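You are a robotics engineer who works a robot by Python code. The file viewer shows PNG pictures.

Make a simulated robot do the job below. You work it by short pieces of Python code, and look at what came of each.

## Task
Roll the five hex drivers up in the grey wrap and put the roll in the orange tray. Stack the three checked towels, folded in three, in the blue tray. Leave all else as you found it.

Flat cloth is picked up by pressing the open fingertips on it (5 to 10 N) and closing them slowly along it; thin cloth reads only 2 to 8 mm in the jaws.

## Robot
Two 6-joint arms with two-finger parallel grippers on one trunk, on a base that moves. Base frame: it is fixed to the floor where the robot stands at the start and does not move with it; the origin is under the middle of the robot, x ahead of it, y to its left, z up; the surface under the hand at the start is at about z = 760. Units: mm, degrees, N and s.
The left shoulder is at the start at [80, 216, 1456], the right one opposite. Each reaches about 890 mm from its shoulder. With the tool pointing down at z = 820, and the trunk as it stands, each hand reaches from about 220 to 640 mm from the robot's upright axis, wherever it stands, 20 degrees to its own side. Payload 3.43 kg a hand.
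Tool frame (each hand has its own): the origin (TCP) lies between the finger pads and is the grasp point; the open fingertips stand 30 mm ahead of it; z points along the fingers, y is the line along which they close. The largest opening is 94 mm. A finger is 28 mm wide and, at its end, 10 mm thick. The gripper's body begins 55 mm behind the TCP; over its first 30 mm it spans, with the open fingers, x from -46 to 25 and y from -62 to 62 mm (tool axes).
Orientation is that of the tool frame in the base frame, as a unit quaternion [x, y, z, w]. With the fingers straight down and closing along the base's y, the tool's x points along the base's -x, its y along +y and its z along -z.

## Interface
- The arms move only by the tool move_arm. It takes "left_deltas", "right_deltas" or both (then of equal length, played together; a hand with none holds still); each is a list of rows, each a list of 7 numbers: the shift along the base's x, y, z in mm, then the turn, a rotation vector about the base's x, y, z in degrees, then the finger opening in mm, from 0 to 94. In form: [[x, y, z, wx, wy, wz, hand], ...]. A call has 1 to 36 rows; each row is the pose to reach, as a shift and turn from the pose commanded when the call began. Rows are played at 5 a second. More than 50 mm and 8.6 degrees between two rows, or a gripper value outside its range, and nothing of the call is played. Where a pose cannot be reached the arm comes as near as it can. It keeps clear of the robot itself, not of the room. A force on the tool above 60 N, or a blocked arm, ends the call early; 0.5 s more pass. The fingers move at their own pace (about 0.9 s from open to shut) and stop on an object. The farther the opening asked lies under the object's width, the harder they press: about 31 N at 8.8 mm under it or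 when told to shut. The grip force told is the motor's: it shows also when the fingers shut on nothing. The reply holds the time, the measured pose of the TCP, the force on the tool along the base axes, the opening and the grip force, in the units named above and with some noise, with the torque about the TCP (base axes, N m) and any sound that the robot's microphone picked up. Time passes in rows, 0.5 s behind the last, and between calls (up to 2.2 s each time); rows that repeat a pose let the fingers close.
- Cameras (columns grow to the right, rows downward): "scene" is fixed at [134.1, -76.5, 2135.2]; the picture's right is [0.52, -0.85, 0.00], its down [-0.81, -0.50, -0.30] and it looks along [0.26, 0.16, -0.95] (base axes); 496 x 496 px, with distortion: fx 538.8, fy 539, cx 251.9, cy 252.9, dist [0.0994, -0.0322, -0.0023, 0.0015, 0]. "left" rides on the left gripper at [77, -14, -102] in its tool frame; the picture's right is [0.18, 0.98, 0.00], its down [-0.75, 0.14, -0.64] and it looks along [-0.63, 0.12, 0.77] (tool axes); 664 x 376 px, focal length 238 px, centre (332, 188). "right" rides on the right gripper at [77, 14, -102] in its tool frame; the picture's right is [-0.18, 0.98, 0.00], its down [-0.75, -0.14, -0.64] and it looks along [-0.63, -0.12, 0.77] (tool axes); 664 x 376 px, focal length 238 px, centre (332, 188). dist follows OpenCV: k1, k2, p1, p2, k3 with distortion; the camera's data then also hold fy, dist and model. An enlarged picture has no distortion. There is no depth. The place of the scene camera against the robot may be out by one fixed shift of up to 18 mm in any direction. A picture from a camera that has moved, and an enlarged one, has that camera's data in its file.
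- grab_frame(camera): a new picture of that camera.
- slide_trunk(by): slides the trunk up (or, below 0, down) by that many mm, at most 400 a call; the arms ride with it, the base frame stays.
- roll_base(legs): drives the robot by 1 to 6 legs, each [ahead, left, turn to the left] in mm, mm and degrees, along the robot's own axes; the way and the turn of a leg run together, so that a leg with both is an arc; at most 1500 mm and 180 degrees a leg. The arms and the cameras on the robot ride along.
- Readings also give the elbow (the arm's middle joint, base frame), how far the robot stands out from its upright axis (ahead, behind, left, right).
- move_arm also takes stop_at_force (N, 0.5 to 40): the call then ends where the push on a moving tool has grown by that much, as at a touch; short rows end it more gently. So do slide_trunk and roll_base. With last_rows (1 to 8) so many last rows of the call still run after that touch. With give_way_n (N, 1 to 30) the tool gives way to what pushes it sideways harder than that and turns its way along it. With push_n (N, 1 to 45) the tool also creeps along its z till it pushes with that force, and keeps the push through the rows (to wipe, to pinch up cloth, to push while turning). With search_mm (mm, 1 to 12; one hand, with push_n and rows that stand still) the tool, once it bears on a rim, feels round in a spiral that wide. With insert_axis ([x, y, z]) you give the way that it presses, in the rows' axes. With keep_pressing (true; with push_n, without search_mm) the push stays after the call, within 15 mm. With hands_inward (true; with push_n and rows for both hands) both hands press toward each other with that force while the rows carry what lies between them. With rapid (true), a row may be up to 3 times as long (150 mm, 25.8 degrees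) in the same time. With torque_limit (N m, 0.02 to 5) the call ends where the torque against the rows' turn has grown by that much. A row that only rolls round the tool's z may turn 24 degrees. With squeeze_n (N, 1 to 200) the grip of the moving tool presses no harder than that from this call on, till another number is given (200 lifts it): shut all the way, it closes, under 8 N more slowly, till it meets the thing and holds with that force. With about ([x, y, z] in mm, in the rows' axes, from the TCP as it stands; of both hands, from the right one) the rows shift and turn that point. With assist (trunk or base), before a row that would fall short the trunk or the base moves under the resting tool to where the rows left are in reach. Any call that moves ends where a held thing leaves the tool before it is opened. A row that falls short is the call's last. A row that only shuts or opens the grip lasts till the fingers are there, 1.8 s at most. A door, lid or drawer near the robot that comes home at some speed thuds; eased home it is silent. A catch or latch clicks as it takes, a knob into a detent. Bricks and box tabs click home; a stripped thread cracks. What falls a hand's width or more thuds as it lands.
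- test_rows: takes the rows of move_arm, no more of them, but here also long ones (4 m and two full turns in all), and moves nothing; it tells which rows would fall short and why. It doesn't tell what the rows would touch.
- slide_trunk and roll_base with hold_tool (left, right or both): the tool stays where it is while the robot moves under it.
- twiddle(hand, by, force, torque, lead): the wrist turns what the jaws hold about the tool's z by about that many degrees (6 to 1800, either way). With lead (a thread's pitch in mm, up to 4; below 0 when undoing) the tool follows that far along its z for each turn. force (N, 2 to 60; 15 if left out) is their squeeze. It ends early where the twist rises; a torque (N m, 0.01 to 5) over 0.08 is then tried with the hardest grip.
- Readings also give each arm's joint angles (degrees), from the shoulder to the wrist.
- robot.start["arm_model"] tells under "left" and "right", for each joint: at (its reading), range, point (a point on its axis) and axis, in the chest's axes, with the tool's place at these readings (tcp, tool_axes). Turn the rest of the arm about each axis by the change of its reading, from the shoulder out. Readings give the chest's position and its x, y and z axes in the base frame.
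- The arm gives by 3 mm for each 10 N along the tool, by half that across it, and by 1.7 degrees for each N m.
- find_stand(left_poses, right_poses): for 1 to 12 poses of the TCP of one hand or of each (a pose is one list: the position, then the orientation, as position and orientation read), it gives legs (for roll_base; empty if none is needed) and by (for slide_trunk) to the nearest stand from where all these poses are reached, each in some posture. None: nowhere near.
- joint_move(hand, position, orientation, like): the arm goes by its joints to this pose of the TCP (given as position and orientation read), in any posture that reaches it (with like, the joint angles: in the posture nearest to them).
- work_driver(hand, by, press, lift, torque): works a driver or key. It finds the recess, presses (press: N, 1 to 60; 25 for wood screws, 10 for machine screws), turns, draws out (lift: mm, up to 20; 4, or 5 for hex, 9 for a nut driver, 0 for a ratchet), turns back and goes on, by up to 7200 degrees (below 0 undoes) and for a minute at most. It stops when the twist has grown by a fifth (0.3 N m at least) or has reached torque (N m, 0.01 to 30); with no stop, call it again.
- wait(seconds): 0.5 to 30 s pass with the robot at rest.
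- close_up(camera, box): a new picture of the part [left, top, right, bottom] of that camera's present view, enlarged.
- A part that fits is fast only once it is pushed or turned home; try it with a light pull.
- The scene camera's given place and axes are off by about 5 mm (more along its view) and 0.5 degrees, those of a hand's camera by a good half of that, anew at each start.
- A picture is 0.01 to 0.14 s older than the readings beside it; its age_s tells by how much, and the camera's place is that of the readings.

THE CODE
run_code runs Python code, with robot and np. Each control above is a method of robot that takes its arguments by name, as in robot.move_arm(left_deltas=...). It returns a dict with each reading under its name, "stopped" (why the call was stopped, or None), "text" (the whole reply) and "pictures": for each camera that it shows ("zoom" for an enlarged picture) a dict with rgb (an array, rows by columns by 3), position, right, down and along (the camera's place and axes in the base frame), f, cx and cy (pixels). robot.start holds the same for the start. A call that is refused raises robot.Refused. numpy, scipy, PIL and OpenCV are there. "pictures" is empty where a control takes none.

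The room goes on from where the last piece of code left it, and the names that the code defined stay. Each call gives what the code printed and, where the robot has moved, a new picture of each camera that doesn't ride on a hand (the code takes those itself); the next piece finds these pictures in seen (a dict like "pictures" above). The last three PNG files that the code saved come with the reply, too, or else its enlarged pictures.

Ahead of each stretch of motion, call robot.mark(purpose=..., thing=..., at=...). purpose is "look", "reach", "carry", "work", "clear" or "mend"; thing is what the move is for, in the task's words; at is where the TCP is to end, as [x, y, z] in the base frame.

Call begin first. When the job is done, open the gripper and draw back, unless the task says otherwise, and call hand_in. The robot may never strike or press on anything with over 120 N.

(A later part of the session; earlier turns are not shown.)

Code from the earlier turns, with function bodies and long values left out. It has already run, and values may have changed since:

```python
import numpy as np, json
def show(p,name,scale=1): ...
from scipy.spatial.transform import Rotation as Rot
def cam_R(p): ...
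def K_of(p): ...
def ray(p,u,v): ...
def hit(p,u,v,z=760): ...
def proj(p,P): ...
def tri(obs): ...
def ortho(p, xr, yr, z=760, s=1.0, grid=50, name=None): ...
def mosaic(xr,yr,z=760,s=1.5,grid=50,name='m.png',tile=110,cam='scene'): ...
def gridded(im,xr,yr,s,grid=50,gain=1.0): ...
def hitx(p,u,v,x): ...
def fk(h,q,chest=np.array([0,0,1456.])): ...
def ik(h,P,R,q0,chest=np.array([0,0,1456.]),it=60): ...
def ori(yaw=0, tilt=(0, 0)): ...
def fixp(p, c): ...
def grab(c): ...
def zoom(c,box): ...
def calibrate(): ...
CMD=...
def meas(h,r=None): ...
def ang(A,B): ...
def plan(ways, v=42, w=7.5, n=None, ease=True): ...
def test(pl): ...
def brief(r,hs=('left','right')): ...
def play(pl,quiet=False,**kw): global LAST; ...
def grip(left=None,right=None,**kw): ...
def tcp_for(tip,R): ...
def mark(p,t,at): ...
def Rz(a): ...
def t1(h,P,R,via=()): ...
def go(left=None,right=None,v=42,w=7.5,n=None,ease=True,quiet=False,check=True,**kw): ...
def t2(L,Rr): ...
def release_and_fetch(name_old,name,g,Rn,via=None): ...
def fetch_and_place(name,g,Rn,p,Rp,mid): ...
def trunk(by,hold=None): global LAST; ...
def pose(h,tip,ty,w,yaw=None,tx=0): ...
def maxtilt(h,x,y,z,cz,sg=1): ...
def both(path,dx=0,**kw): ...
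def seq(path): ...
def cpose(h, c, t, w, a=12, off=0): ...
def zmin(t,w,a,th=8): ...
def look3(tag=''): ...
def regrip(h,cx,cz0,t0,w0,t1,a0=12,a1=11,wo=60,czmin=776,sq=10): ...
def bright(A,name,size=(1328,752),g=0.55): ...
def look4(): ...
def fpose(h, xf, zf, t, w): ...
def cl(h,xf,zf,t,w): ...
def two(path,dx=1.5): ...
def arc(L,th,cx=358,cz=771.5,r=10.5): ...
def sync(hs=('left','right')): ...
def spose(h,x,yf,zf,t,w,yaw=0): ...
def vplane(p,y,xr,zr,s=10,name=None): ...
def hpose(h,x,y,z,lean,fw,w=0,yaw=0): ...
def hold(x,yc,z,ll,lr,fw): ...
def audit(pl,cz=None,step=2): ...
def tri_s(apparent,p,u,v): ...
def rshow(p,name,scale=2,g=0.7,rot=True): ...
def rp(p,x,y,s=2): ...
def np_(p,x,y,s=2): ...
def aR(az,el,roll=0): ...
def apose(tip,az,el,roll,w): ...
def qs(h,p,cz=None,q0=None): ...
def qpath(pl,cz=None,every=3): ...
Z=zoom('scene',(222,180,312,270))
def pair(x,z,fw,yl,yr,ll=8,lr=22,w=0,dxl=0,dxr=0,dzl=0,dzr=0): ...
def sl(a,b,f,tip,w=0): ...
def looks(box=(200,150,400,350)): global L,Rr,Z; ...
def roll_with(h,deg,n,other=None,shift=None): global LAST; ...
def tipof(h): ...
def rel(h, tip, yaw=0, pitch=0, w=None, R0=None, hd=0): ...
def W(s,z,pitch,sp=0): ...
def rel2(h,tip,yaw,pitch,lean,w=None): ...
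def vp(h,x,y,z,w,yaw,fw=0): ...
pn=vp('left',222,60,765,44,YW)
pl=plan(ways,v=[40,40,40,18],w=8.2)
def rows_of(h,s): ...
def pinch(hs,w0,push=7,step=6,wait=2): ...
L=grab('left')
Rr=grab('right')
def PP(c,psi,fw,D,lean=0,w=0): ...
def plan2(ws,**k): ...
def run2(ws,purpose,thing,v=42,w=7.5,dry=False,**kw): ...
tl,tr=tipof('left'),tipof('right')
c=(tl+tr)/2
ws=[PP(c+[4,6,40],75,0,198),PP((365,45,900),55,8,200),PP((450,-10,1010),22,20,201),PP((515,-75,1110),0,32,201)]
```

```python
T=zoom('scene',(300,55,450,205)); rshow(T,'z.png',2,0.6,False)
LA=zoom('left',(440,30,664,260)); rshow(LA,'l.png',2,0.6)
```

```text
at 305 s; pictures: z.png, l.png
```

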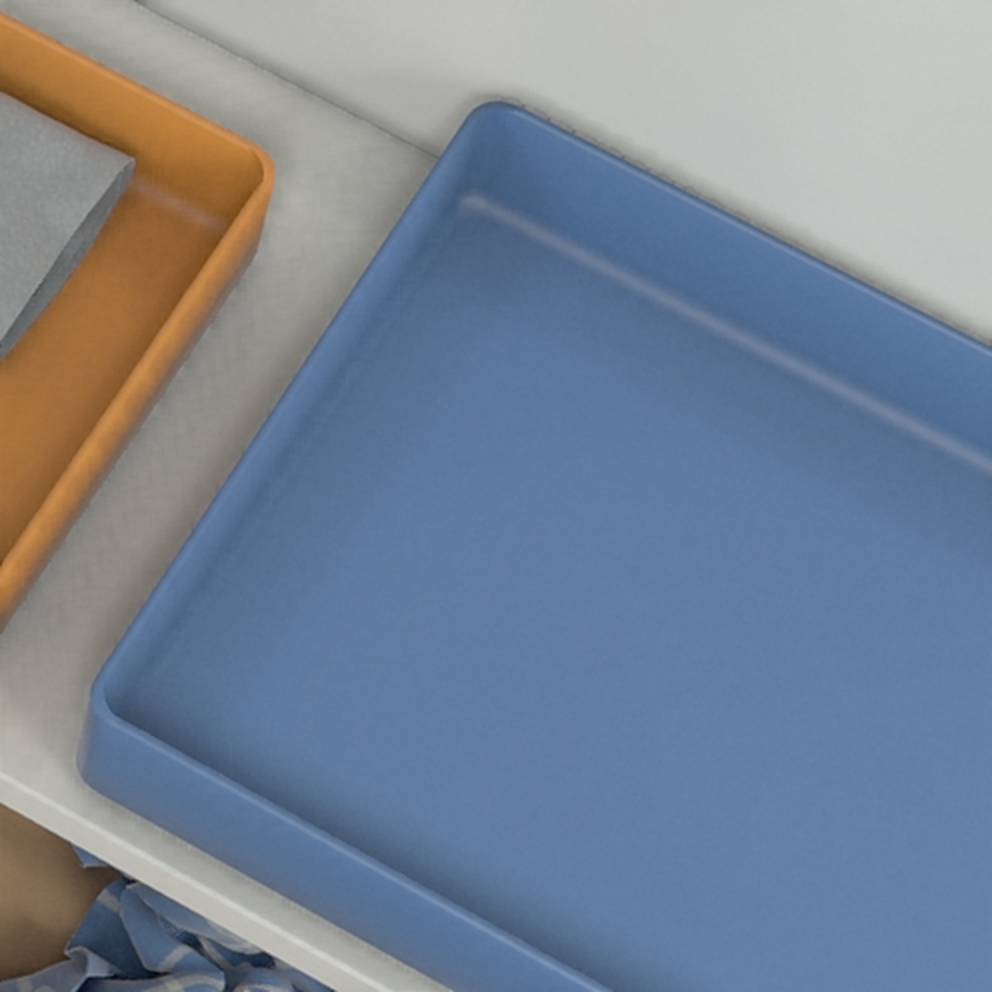

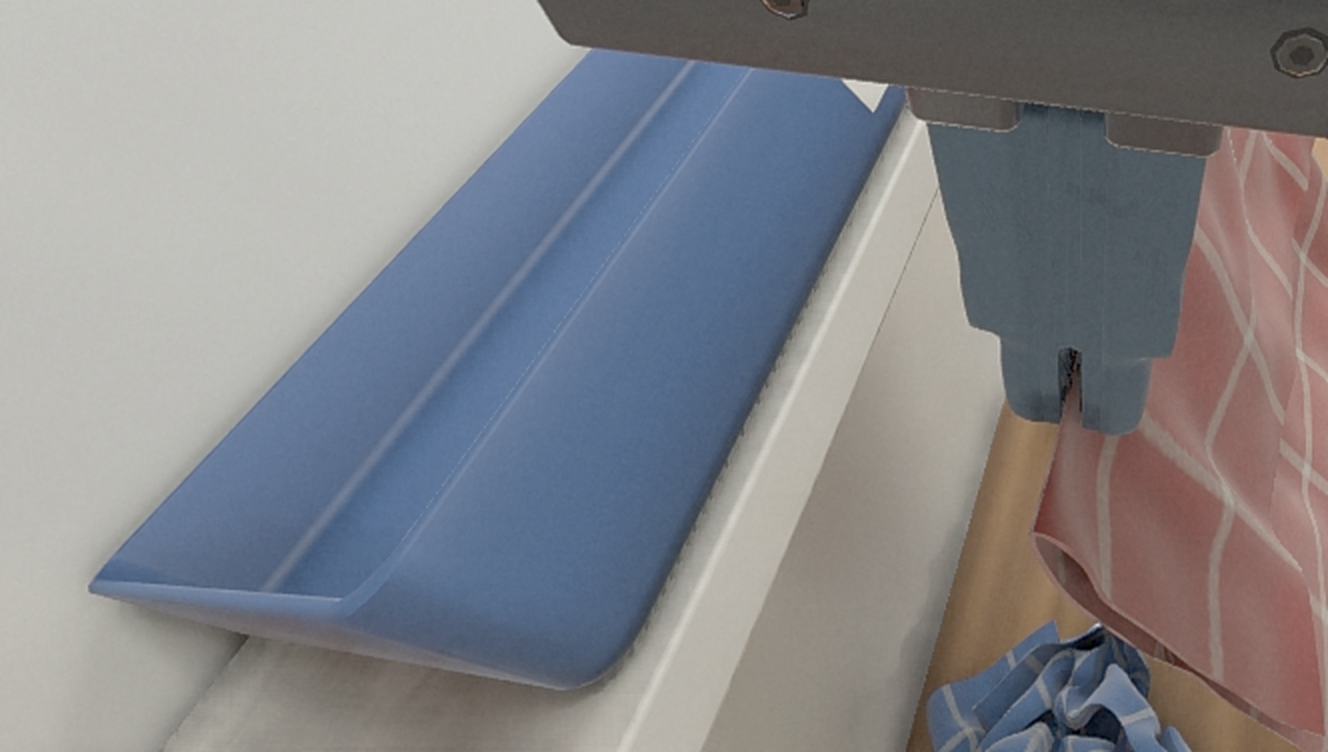

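```python
def line_x(p1,a1,b1,p2,a2,b2):
    n=np.cross(ray(*a1),ray(*b1));o=np.array(p1['position']);out=[]
    for q in(a2,b2):
        r=ray(*q);o2=np.array(p2['position']);out.append(o2+r*(n@(o-o2))/(n@r))
    return np.array(out)
print('floor back',line_x(LA,rp(LA,268,588),rp(LA,688,66),T,np_(T,500,213),np_(T,985,465)))
print('rim back',line_x(LA,rp(LA,110,566),rp(LA,590,50),T,np_(T,530,112),np_(T,985,348)))
print('rim front',line_x(LA,rp(LA,400,545),rp(LA,748,72),T,np_(T,135,722),np_(T,605,988)))
print('shelf front top',line_x(LA,rp(LA,630,740),rp(LA,920,130),T,np_(T,5,778),np_(T,400,988)))
print('shelf back',line_x(LA,rp(LA,245,638),rp(LA,165,745),T,np_(T,200,35),np_(T,435,160)))
print('rim corner',tri([rp(LA,345,606),np_(T,97,700)]),tri([rp(LA,90,586),np_(T,490,103)]))
```

```text
floor back [[ 859.6   72.  1118.9]
 [ 857.9 -102.4 1119.2]]
rim back [[ 868.6   75.6 1159. ]
 [ 865.3  -83.4 1160.5]]
rim front [[ 618.3   76.3 1158.7]
 [ 615.9  -82.1 1158.3]]
shelf front top [[ 605.6  109.  1107.8]
 [ 609.5  -29.3 1104.7]]
shelf back [[ 876.5  191.5 1107.4]
 [ 871.6  100.7 1111.5]]
rim corner (array([ 618.2,   90. , 1160. ]), [0.6418608685238678, 0.6418608685238358]) (array([ 864.8,   88.9, 1159.4]), [1.0599020063032034, 1.0599020063031457])
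at 305 s; pictures: none, as the robot has not moved
```

```python
mark('carry','red checked towel',CMD['left'][0]+[0,0,80])
trunk(80)
YC=-110
ws=[PP((552,-90,1320),0,47,201),PP((600,-102,1415),0,60,201),PP((655,YC,1420),0,58,201),PP((684,YC,1372),0,50,201)]
pl=run2(ws,'carry','red checked towel',v=[42,40,35,25],dry=True)
```

```text
left [ 499.    26.8 1211.5] F [ 1.5  1.5 -1.5] w 2.3 g 24.1 q [ -32.   15.    0.  125.  -18. -111.  -69.]
  right [ 499.3 -175.5 1212.8] F [-1.3  0.   1.1] w 2.3 g 21.4 q [  -7.    9.    0.  134.   -4. -111.  -85.]
  t 306.2 chest z 1507.1 stopped None []
11 every row is in reach
  left least clearance (133, 0, 'hand', [464.0, 24.0, 1292.0], 1120) max y 189
  right least clearance (134, 0, 'hand', [463.0, -178.0, 1293.0], 1120) max y -120
  left 0 [ -32.   17.    0.  126.  -19. -112.  -70.] 0.0
  left 4 [ -35.   33.    0.  128.  -29. -111.  -79.] 0.0
  left 8 [ -30.   45.    0.  109.  -24. -101.  -77.] 0.0
  left 10 [ -28.   44.    0.  103.  -21. -101.  -75.] 0.0
  right 0 [  -7.   11.    0.  136.   -4. -113.  -86.] 0.0
  right 4 [  -4.   29.    0.  140.   -3. -115.  -89.] 7.3
  right 8 [  -1.   40.    0.  122.   -1. -107.  -90.] 0.0
  right 10 [  -1.   39.    0.  116.   -1. -105.  -90.] 0.0
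at 307 s; pictures: scene
```

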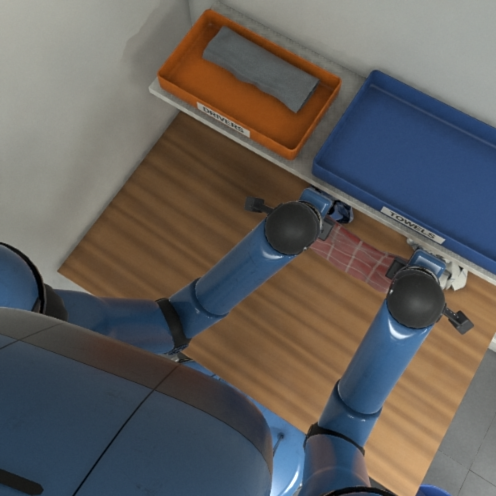

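```python
ws=[PP((562,-90,1320),0,51,201),PP((612,-102,1415),0,63,201),PP((660,YC,1420),0,59,201),PP((684,YC,1372),0,50,201)]
run2(ws,'carry','red checked towel',v=[42,40,35,25])
looks((300,80,496,276))
```

```text
11 every row is in reach
  left least clearance (132, 0, 'hand', [465.0, 24.0, 1291.0], 1120) max y 189
  right least clearance (132, 0, 'hand', [464.0, -178.0, 1291.0], 1120) max y -120
  left [ 659.8   -9.6 1392.3] F [ 0.5  1.9 -1.9] w 2.3 g 24.5 q [ -28.   44.    0.  104.  -22. -101.  -75.]
  right [ 661.2 -210.1 1391.8] F [-2.  -2.   2.1] w 2.3 g 22.0 q [  -1.   39.    0.  116.   -0. -105.  -89.]
  t 310.7 chest z 1507.1 stopped None ["left joints allow a turn about the tool's z of: [90.0, -240.0]", "right joints allow a turn about the tool's z of: [260.0, -80.0]"]
at 314 s; pictures: scene, l.png, r.png, z.png
```

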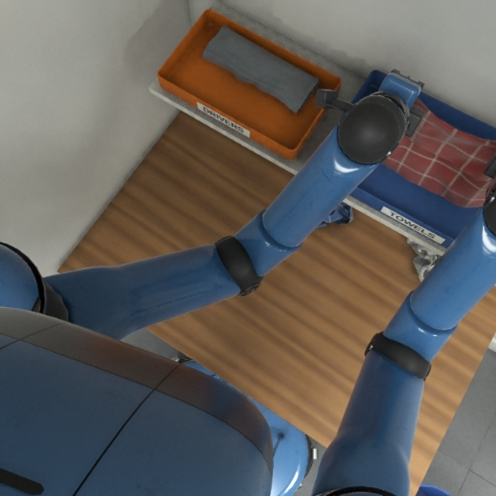

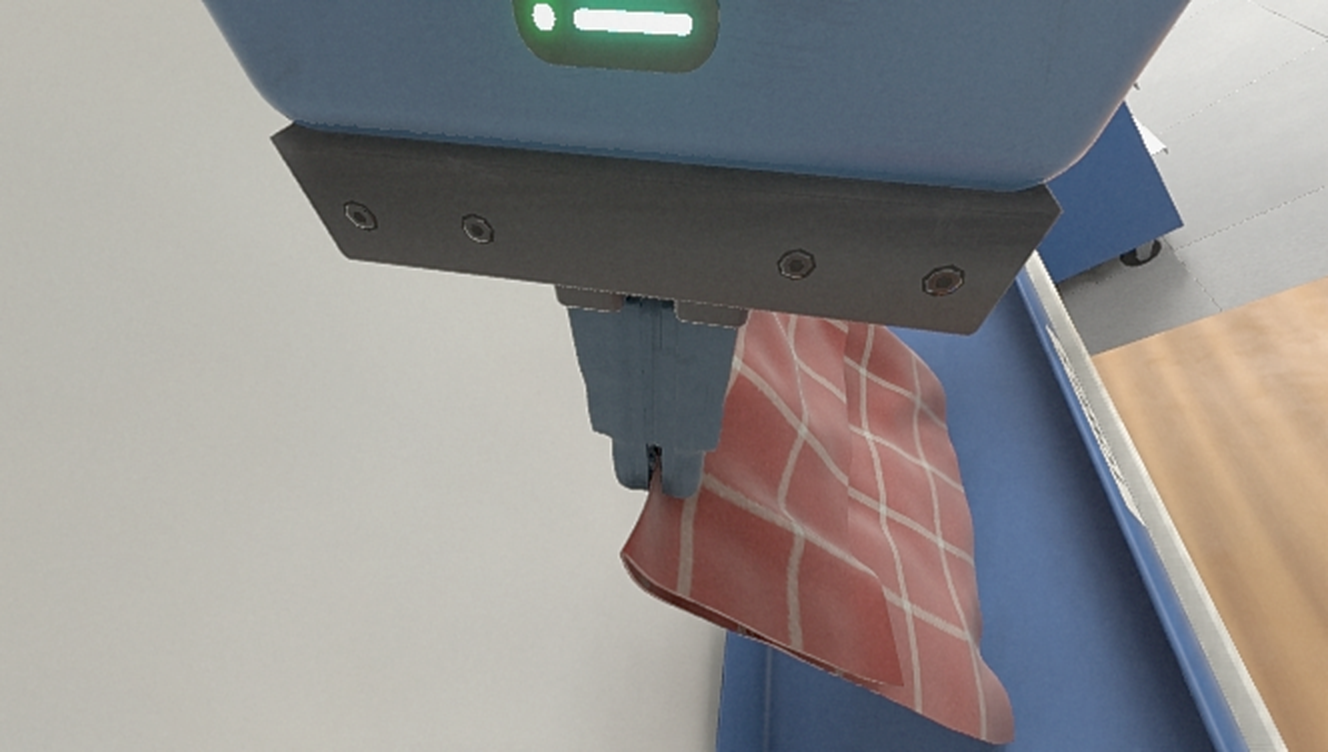

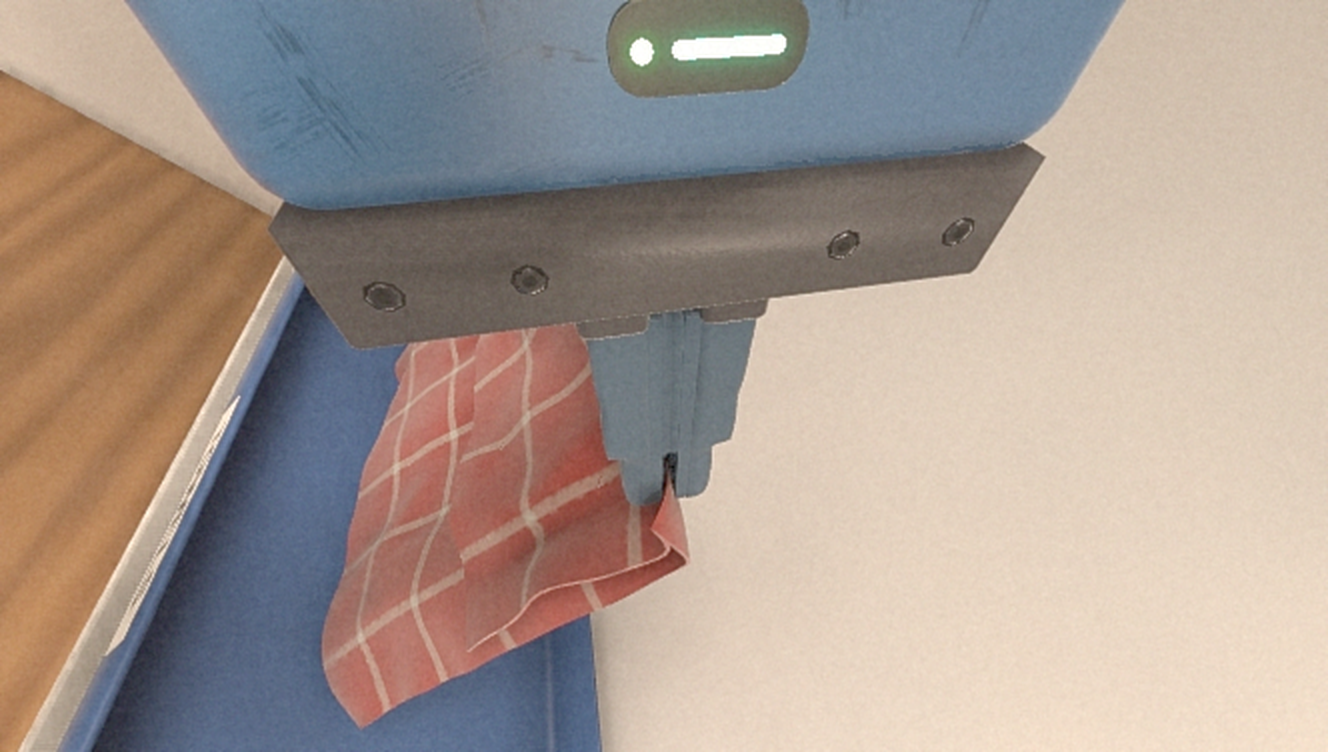

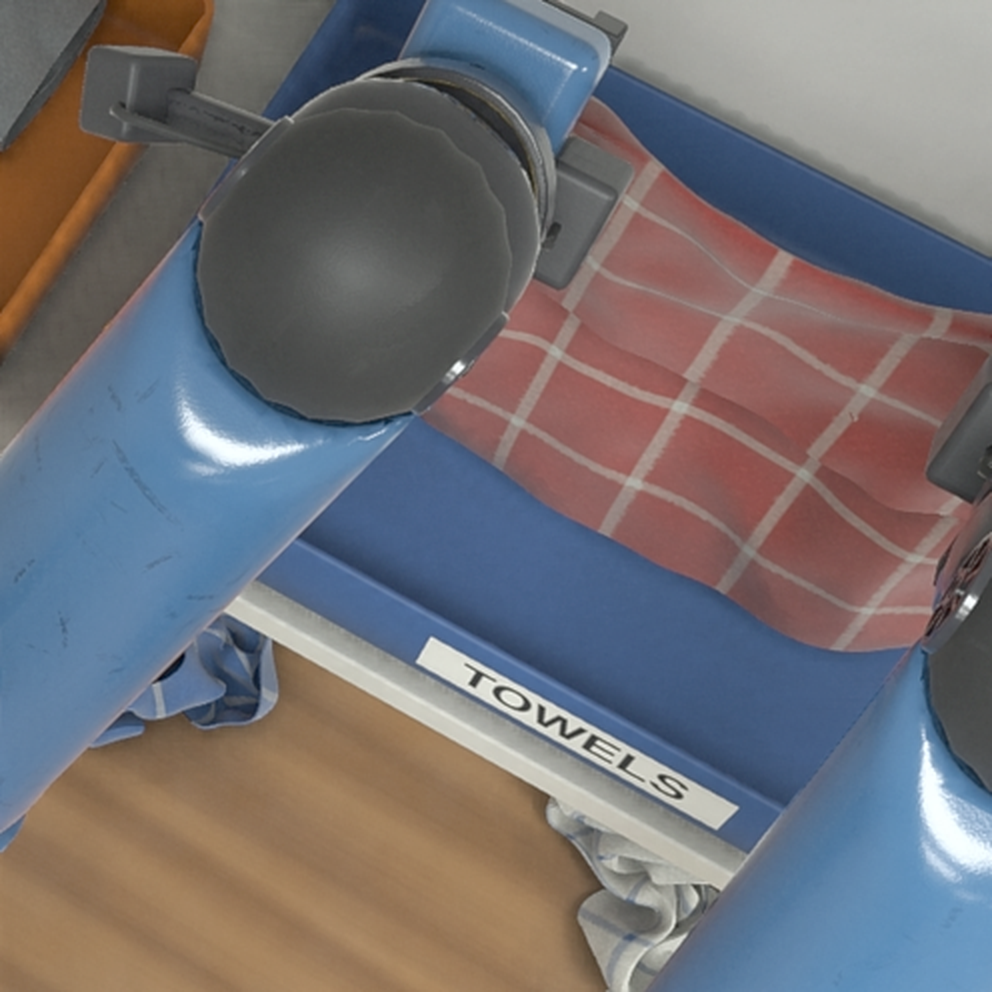

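```python
print(tri([rp(L,972,560),np_(Z,500,467)]))
print(tri([rp(L,965,492),np_(Z,603,533)]))
print(tri([rp(Rr,349,568),np_(Z,720,592)]))
print(tri([rp(Rr,326,666),np_(Z,838,648)]))
print('flap',tri([rp(L,848,480),np_(Z,572,310)]),tri([rp(Rr,463,556),np_(Z,945,512)]))
```

```text
(array([ 691.7,  -60.7, 1139.4]), [2.541833472772881, 2.541833472772883])
(array([ 690.7, -108.2, 1131.7]), [3.5469544104752346, 3.546954410475433])
(array([ 691.3, -159.2, 1139.6]), [0.23070848119957835, 0.2307084811992187])
(array([ 691.9, -208.7, 1140.3]), [1.7744146533144898, 1.77441465331453])
flap (array([ 693. ,  -56.4, 1259. ]), [1.5577206767263343, 1.557720676726162]) (array([ 686.4, -200.5, 1265.7]), [1.3045283604299551, 1.3045283604297473])
at 314 s; pictures: none, as the robot has not moved
```

```python
ws=[PP((692,YC,1345),0,48,203),PP((715,YC,1326),0,47,203),PP((768,YC,1275),0,45,203),PP((820,YC,1226),0,42,203)]
run2(ws,'work','red checked towel',v=[20,20,24,22])
looks((300,80,496,276))
```

```text
11 every row is in reach
  left least clearance (55, 10, 'hand', [753.0, -8.0, 1300.0], 0) max y 151
  right least clearance (55, 10, 'hand', [753.0, -212.0, 1300.0], 0) max y -153
  left [ 798.6   -8.1 1248.9] F [ 0.2  1.7 -1.1] w 2.3 g 25.1 q [-21.  54.   0.  58. -15. -72. -69.]
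  right [ 800.5 -211.2 1247.9] F [-0.4 -1.   2.3] w 2.3 g 21.6 q [ -0.  46.   0.  73.  -0. -76. -89.]
  t 317.1 chest z 1507.1 stopped None ["left joints allow a turn about the tool's z of: [100.0, -240.0]", "right joints allow a turn about the tool's z of: [260.0, -80.0]"]
at 317 s; pictures: scene, l.png, r.png, z.png
```

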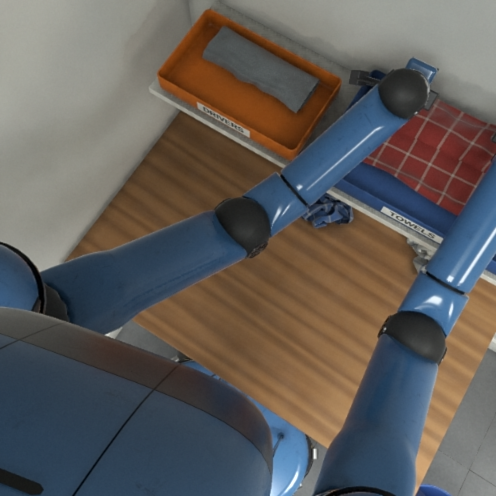

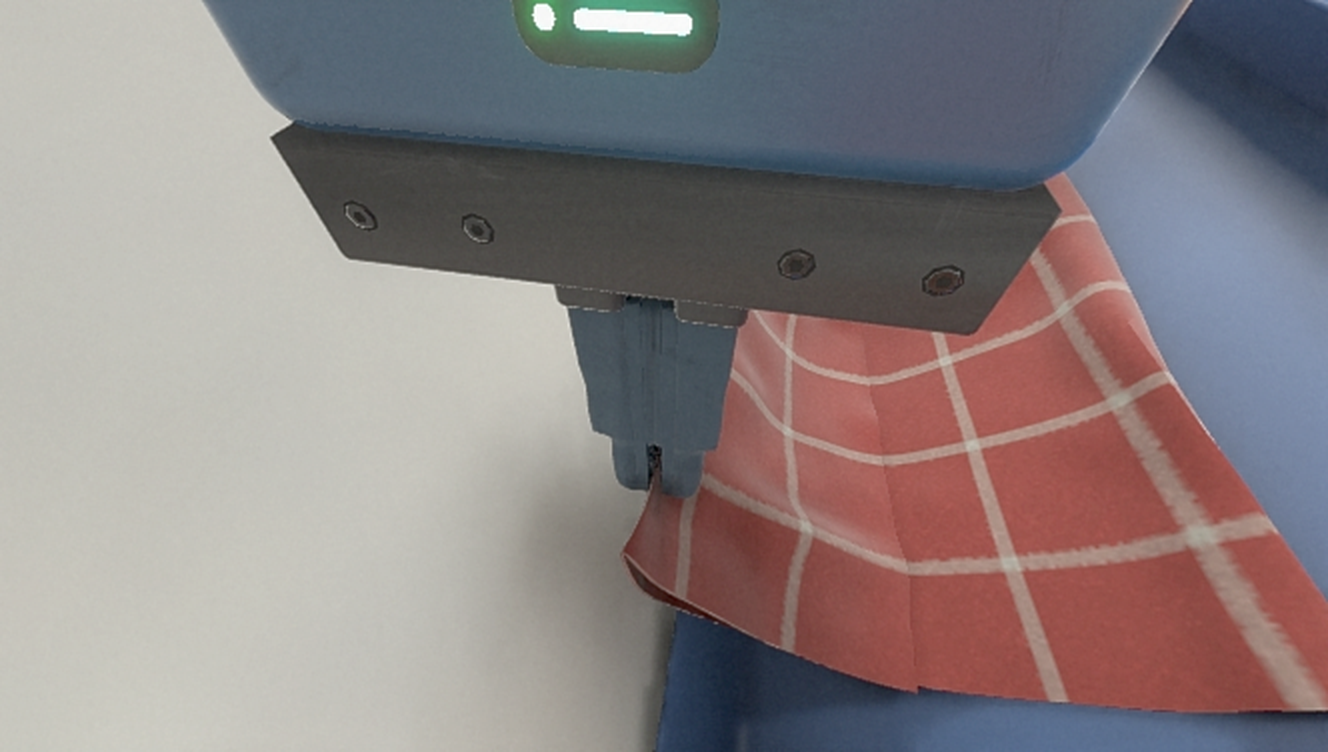

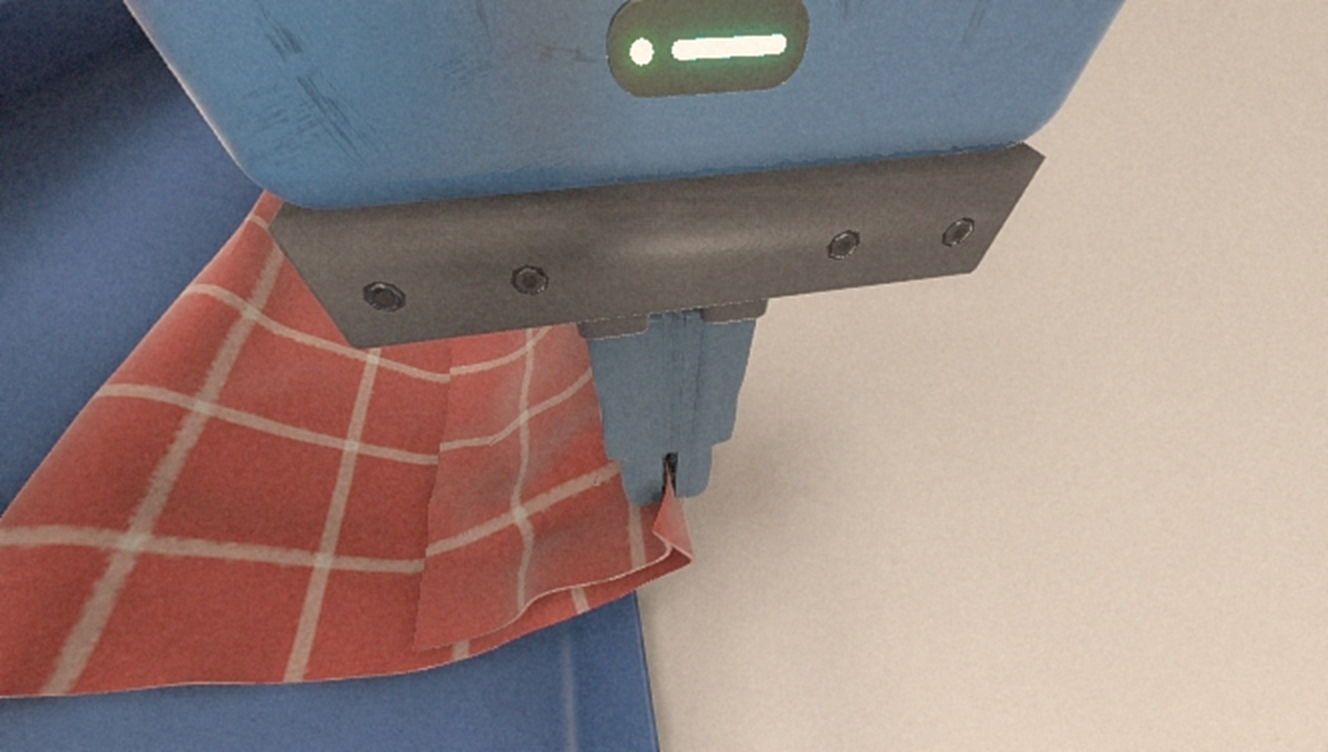

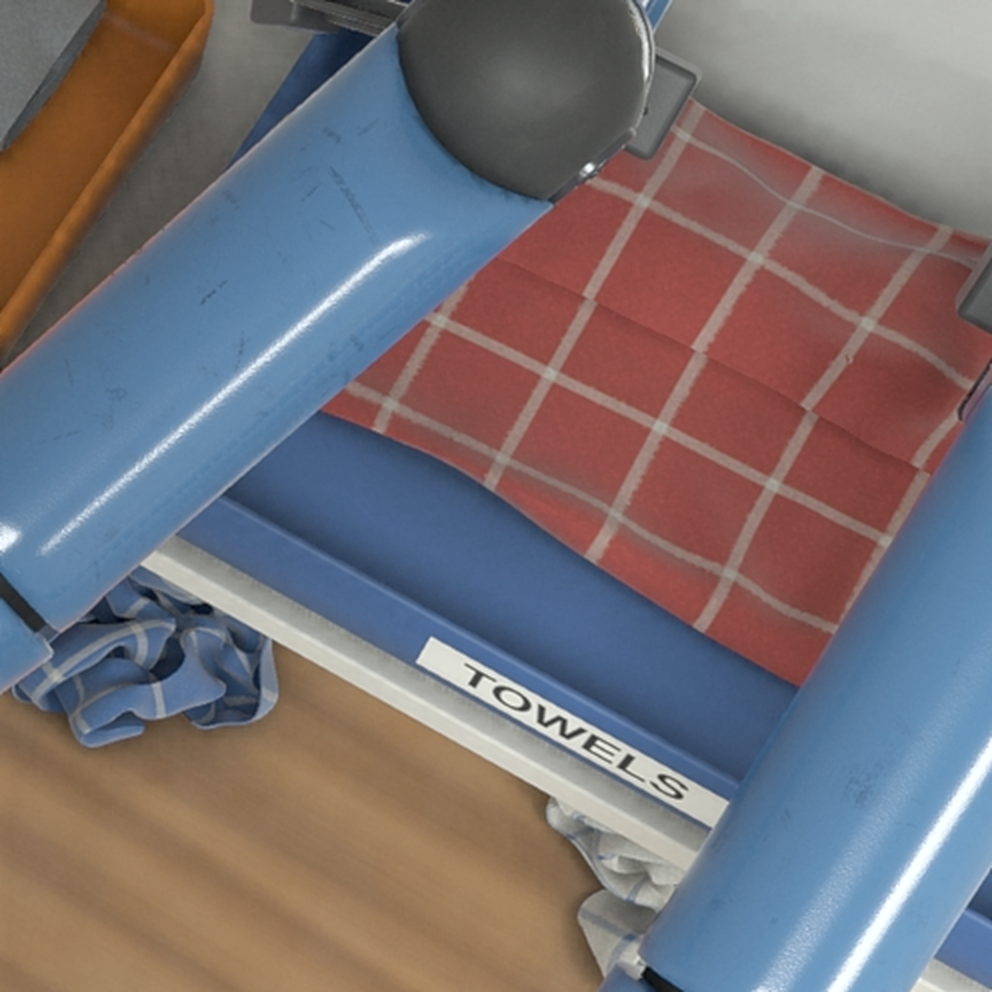

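```python
for nm,a,b in [('B edge',(1168,378),(490,488)),('s1',(1120,402),(502,460)),('s2',(972,445),(552,372)),('A edge',(886,462),(590,298)),('A s1',(790,432),(643,200))]:
    print(nm,tri([rp(L,*a),np_(Z,*b)]))
for nm,a,b in [('B edge',(100,392),(702,630)),('s1',(205,407),(731,578)),('s2',(353,446),(772,485)),('A edge',(440,452),(811,408)),('A s1',(527,415),(868,323))]:
    print(nm,tri([rp(Rr,*a),np_(Z,*b)]))
for q in[(330,415),(378,430),(440,462),(490,488),(593,560),(702,630),(795,685)]: print(hit(*np_(Z,*q),1114))
```

```text
B edge (array([ 692.9,  -62.4, 1124.1]), [0.16635579316333185, 0.1663557931634915])
s1 (array([ 707.2,  -60.2, 1121.2]), [0.825029227235475, 0.8250292272354843])
s2 (array([ 756.1,  -59.2, 1115.5]), [1.2267719953034362, 1.2267719953033447])
A edge (array([ 790.8,  -57.1, 1120.3]), [1.9854219596044407, 1.9854219596046416])
A s1 (array([ 816. ,  -56.4, 1159.9]), [1.5492968199600579, 1.5492968199603323])
B edge (array([ 685.1, -161.5, 1119.2]), [0.7561530365391715, 0.7561530365391136])
s1 (array([ 709.7, -161.1, 1122.6]), [0.976121805871901, 0.9761218058718485])
s2 (array([ 758.2, -158.6, 1115.7]), [0.2292358118119144, 0.22923581181209896])
A edge (array([ 791.6, -156.8, 1123.4]), [1.2409454228579693, 1.2409454228577126])
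A s1 (array([ 811.4, -156.2, 1163.6]), [0.6560995798759156, 0.6560995798758674])
[ 693.2    8.4 1114. ]
[ 697.5  -11.5 1114. ]
[ 698.   -39.6 1114. ]
[ 698.4  -62.2 1114. ]
[ 691.8 -111.9 1114. ]
[ 687.3 -162.4 1114. ]
[ 685.4 -204.  1114. ]
at 317 s; pictures: none, as the robot has not moved
```

```python
A=zoom('left',(0,10,200,300)); rshow(A,'l.png',2,0.7)
B=zoom('right',(490,10,664,300)); rshow(B,'r.png',2,0.7)
Z2=zoom('scene',(360,140,465,225)); rshow(Z2,'z.png',2,0.7,False)
```

```text
at 317 s; pictures: l.png, r.png, z.png
```

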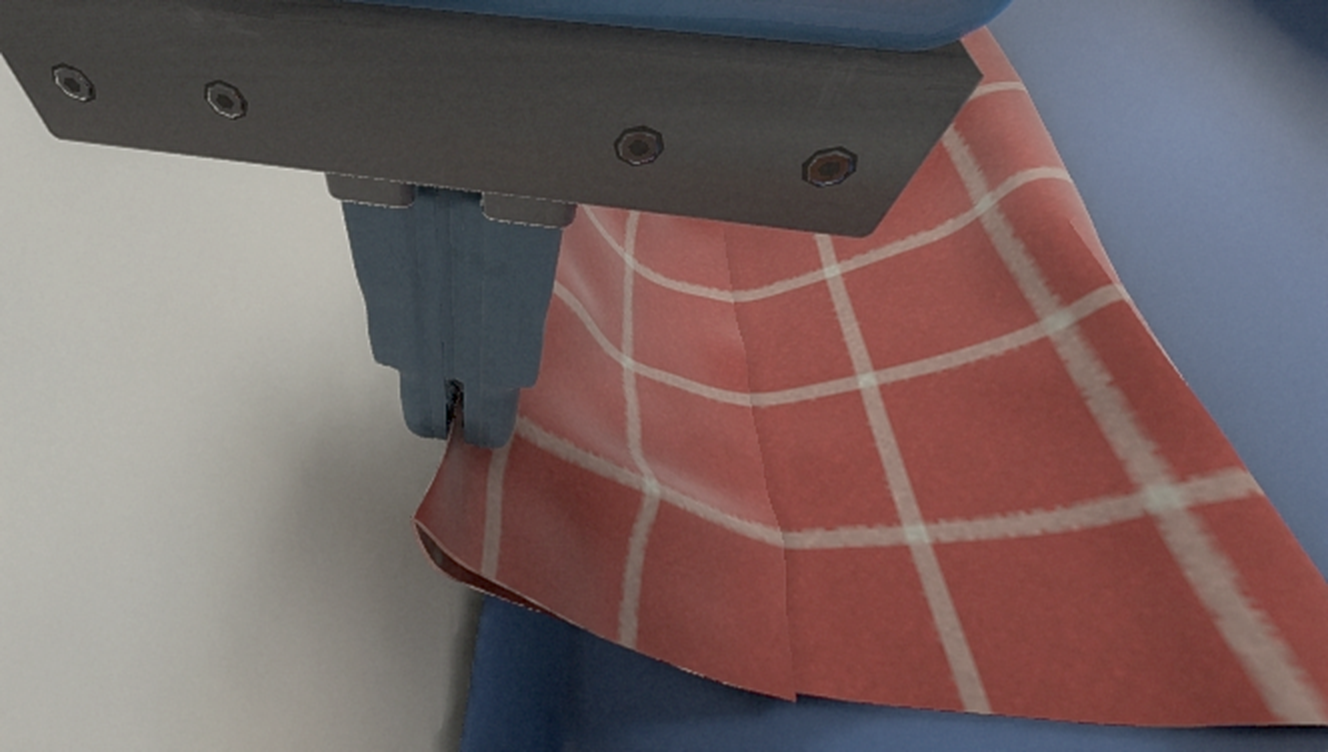

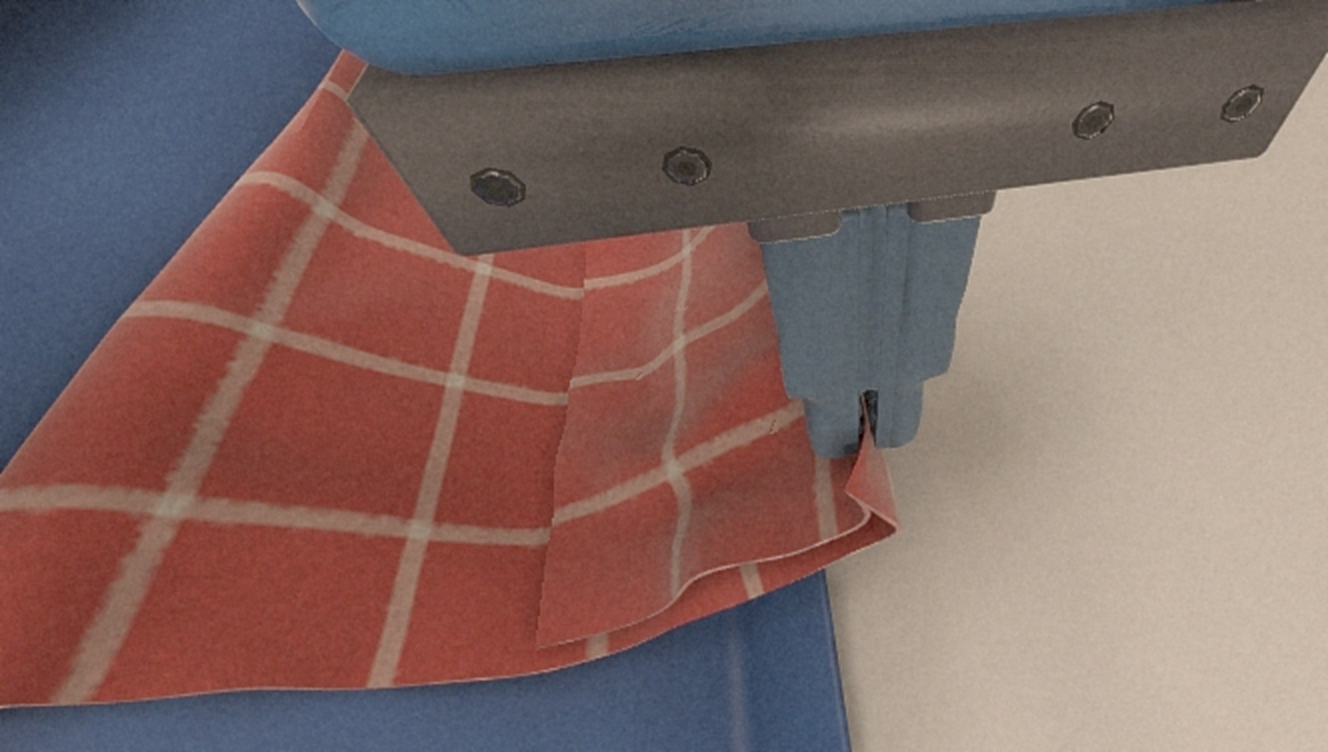

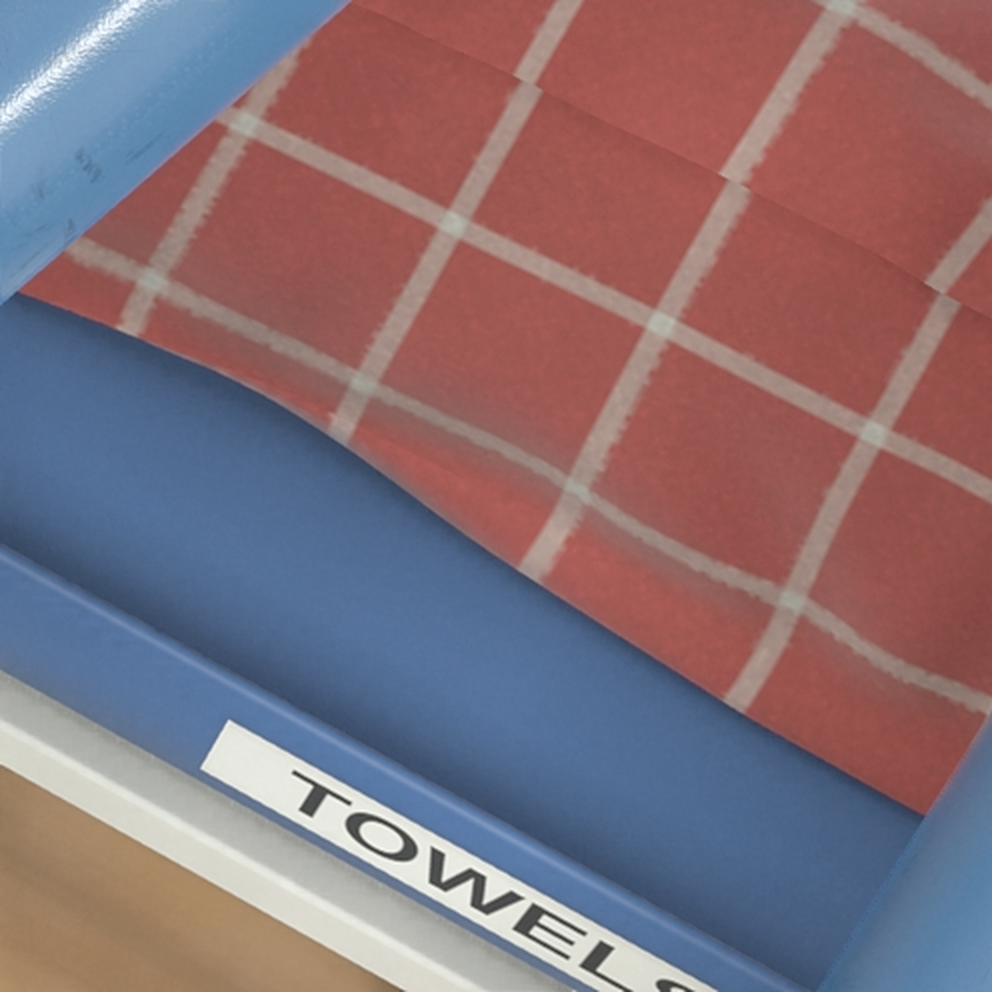

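```python
ws=[PP((770,YC,1285),0,45,203),PP((705,YC,1355),0,50,203),PP((660,YC,1400),0,56,203)]
run2(ws,'mend','red checked towel',v=[36,40,36])
A=zoom('left',(100,0,340,240)); rshow(A,'l.png',2,0.7)
B=zoom('right',(330,0,560,240)); rshow(B,'r.png',2,0.7)
Z2=zoom('scene',(360,120,490,240)); rshow(Z2,'z.png',2,0.7,False)
```

```text
8 every row is in reach
  left least clearance (66, 0, 'hand', [742.0, -8.0, 1313.0], 0) max y 151
  right least clearance (66, 0, 'hand', [742.0, -212.0, 1313.0], 0) max y -154
  left [ 633.5   -9.  1417.2] F [ 0.   1.9 -1.3] w 2.3 g 24.7 q [ -30.   42.    0.  112.  -25. -101.  -77.]
  right [ 634.8 -212.2 1417.2] F [ 0.7  0.2 -0.3] w 2.3 g 21.7 q [  -0.   38.    0.  124.   -0. -106.  -90.]
  t 320.0 chest z 1507.1 stopped None ["left joints allow a turn about the tool's z of: [90.0, -250.0]", "right joints allow a turn about the tool's z of: [260.0, -80.0]"]
at 324 s; pictures: scene, l.png, r.png, z.png
```

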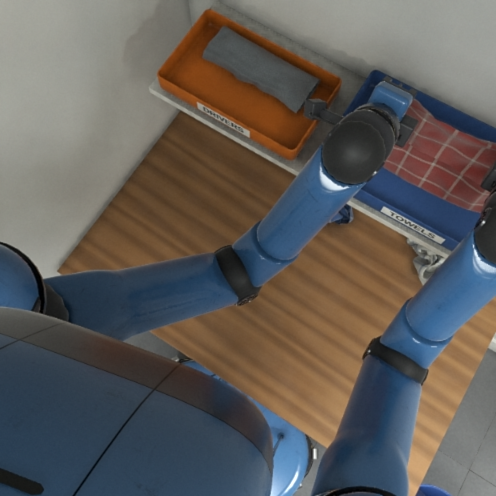

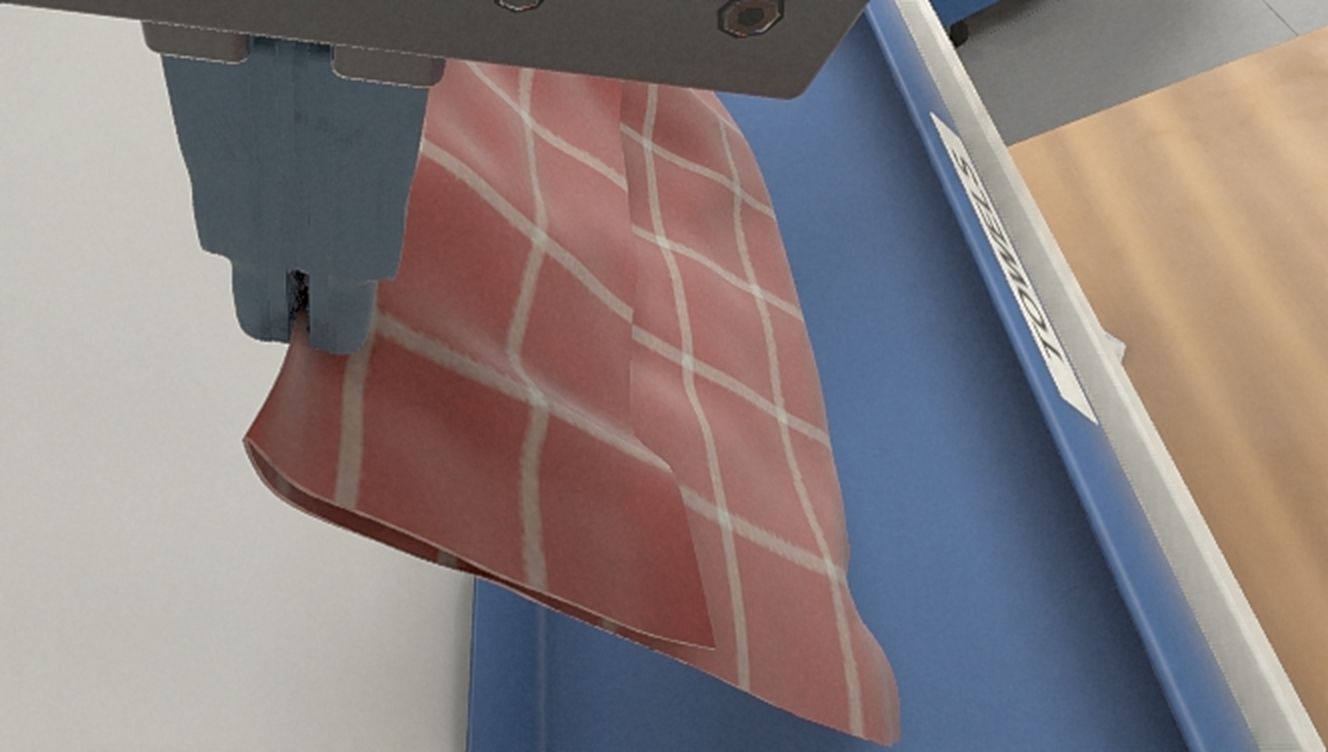

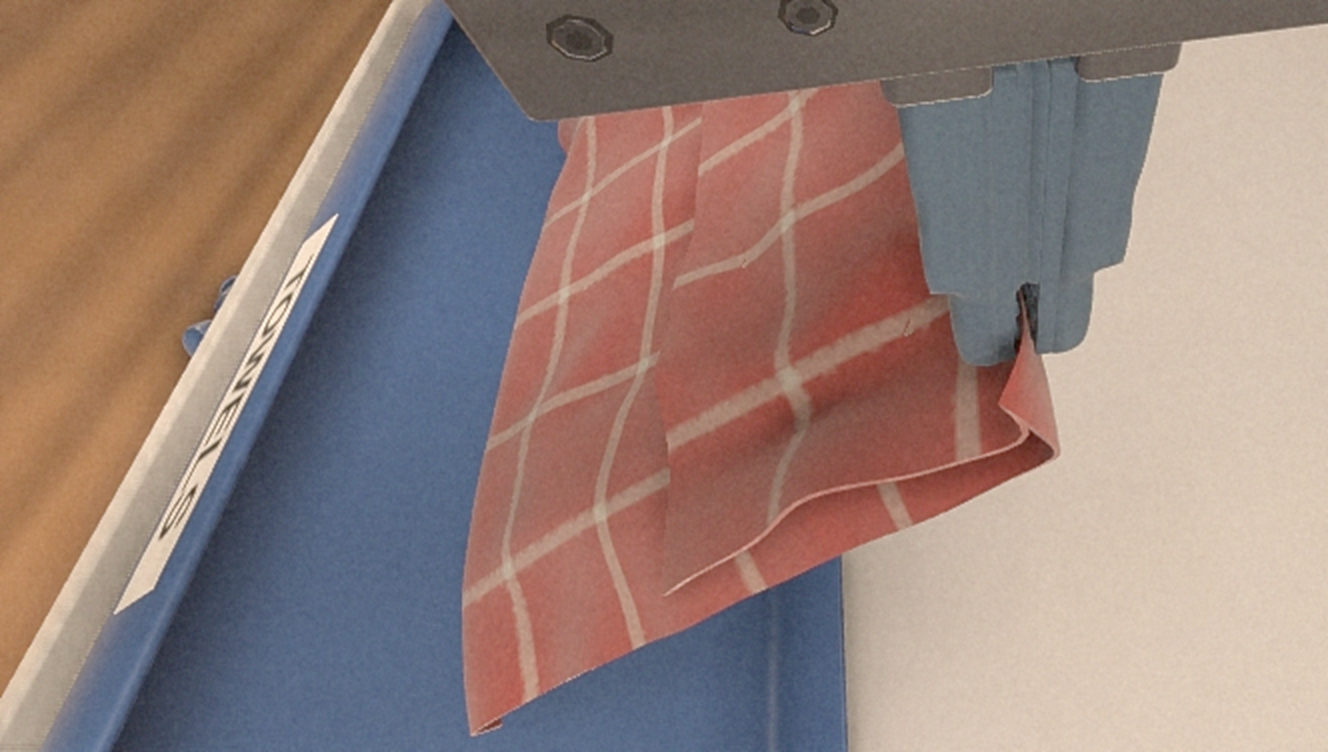

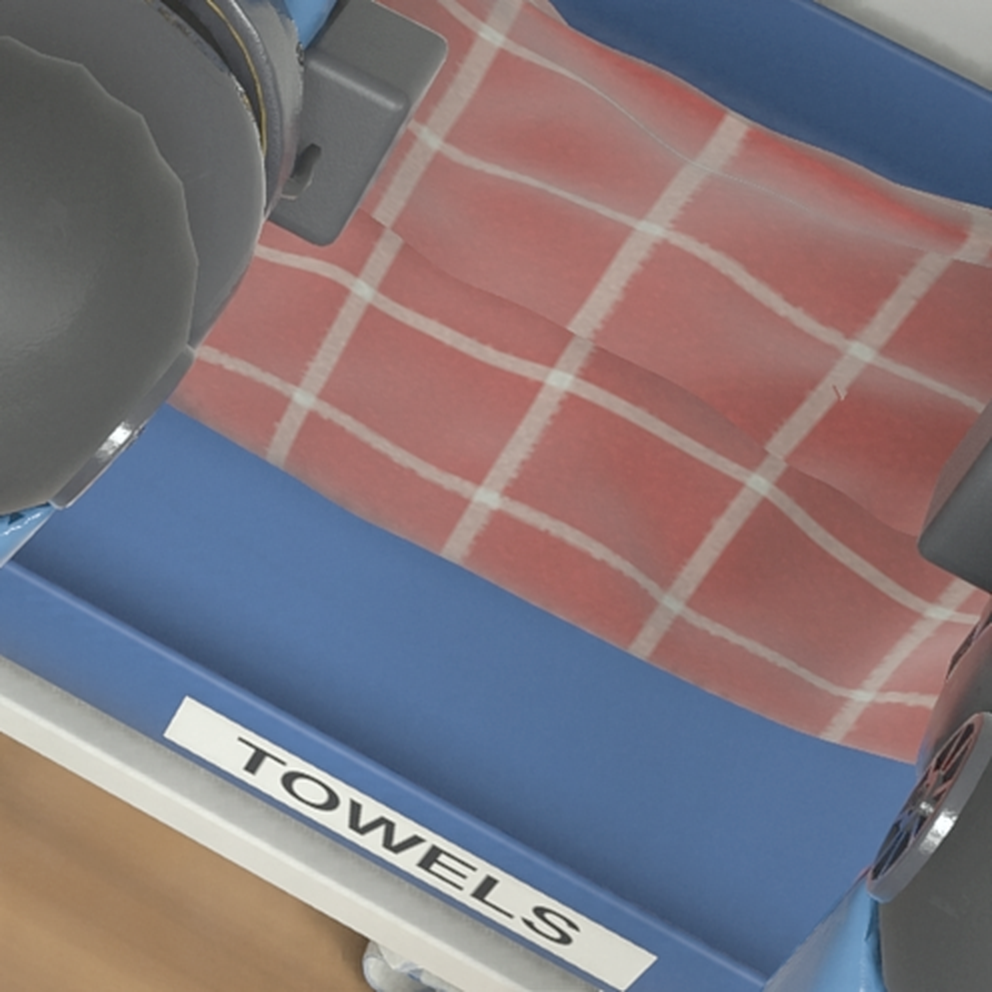

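```python
ws=[PP((612,YC,1404),0,61,203),PP((584,YC,1380),0,62,203),PP((640,YC,1350),0,55,203),PP((710,YC,1305),0,49,203),PP((778,YC,1252),0,45,203),PP((824,YC,1226),0,42,203)]
run2(ws,'mend','red checked towel',v=[32,22,28,30,28,22])
looks((300,80,496,276))
```

```text
15 every row is in reach
  left least clearance (51, 14, 'hand', [757.0, -8.0, 1300.0], 0) max y 152
  right least clearance (51, 14, 'hand', [757.0, -212.0, 1300.0], 0) max y -154
  left [ 803.7   -8.9 1248.4] F [-0.7  0.7 -1.8] w 2.3 g 24.9 q [-21.  54.   0.  56. -15. -70. -69.]
  right [ 803.9 -211.4 1248.4] F [-0.8 -1.7  1.9] w 2.3 g 21.8 q [ -0.  46.   0.  72.  -0. -76. -90.]
  t 328.0 chest z 1507.1 stopped None ["left joints allow a turn about the tool's z of: [100.0, -240.0]", "right joints allow a turn about the tool's z of: [260.0, -80.0]"]
at 328 s; pictures: scene, l.png, r.png, z.png
```

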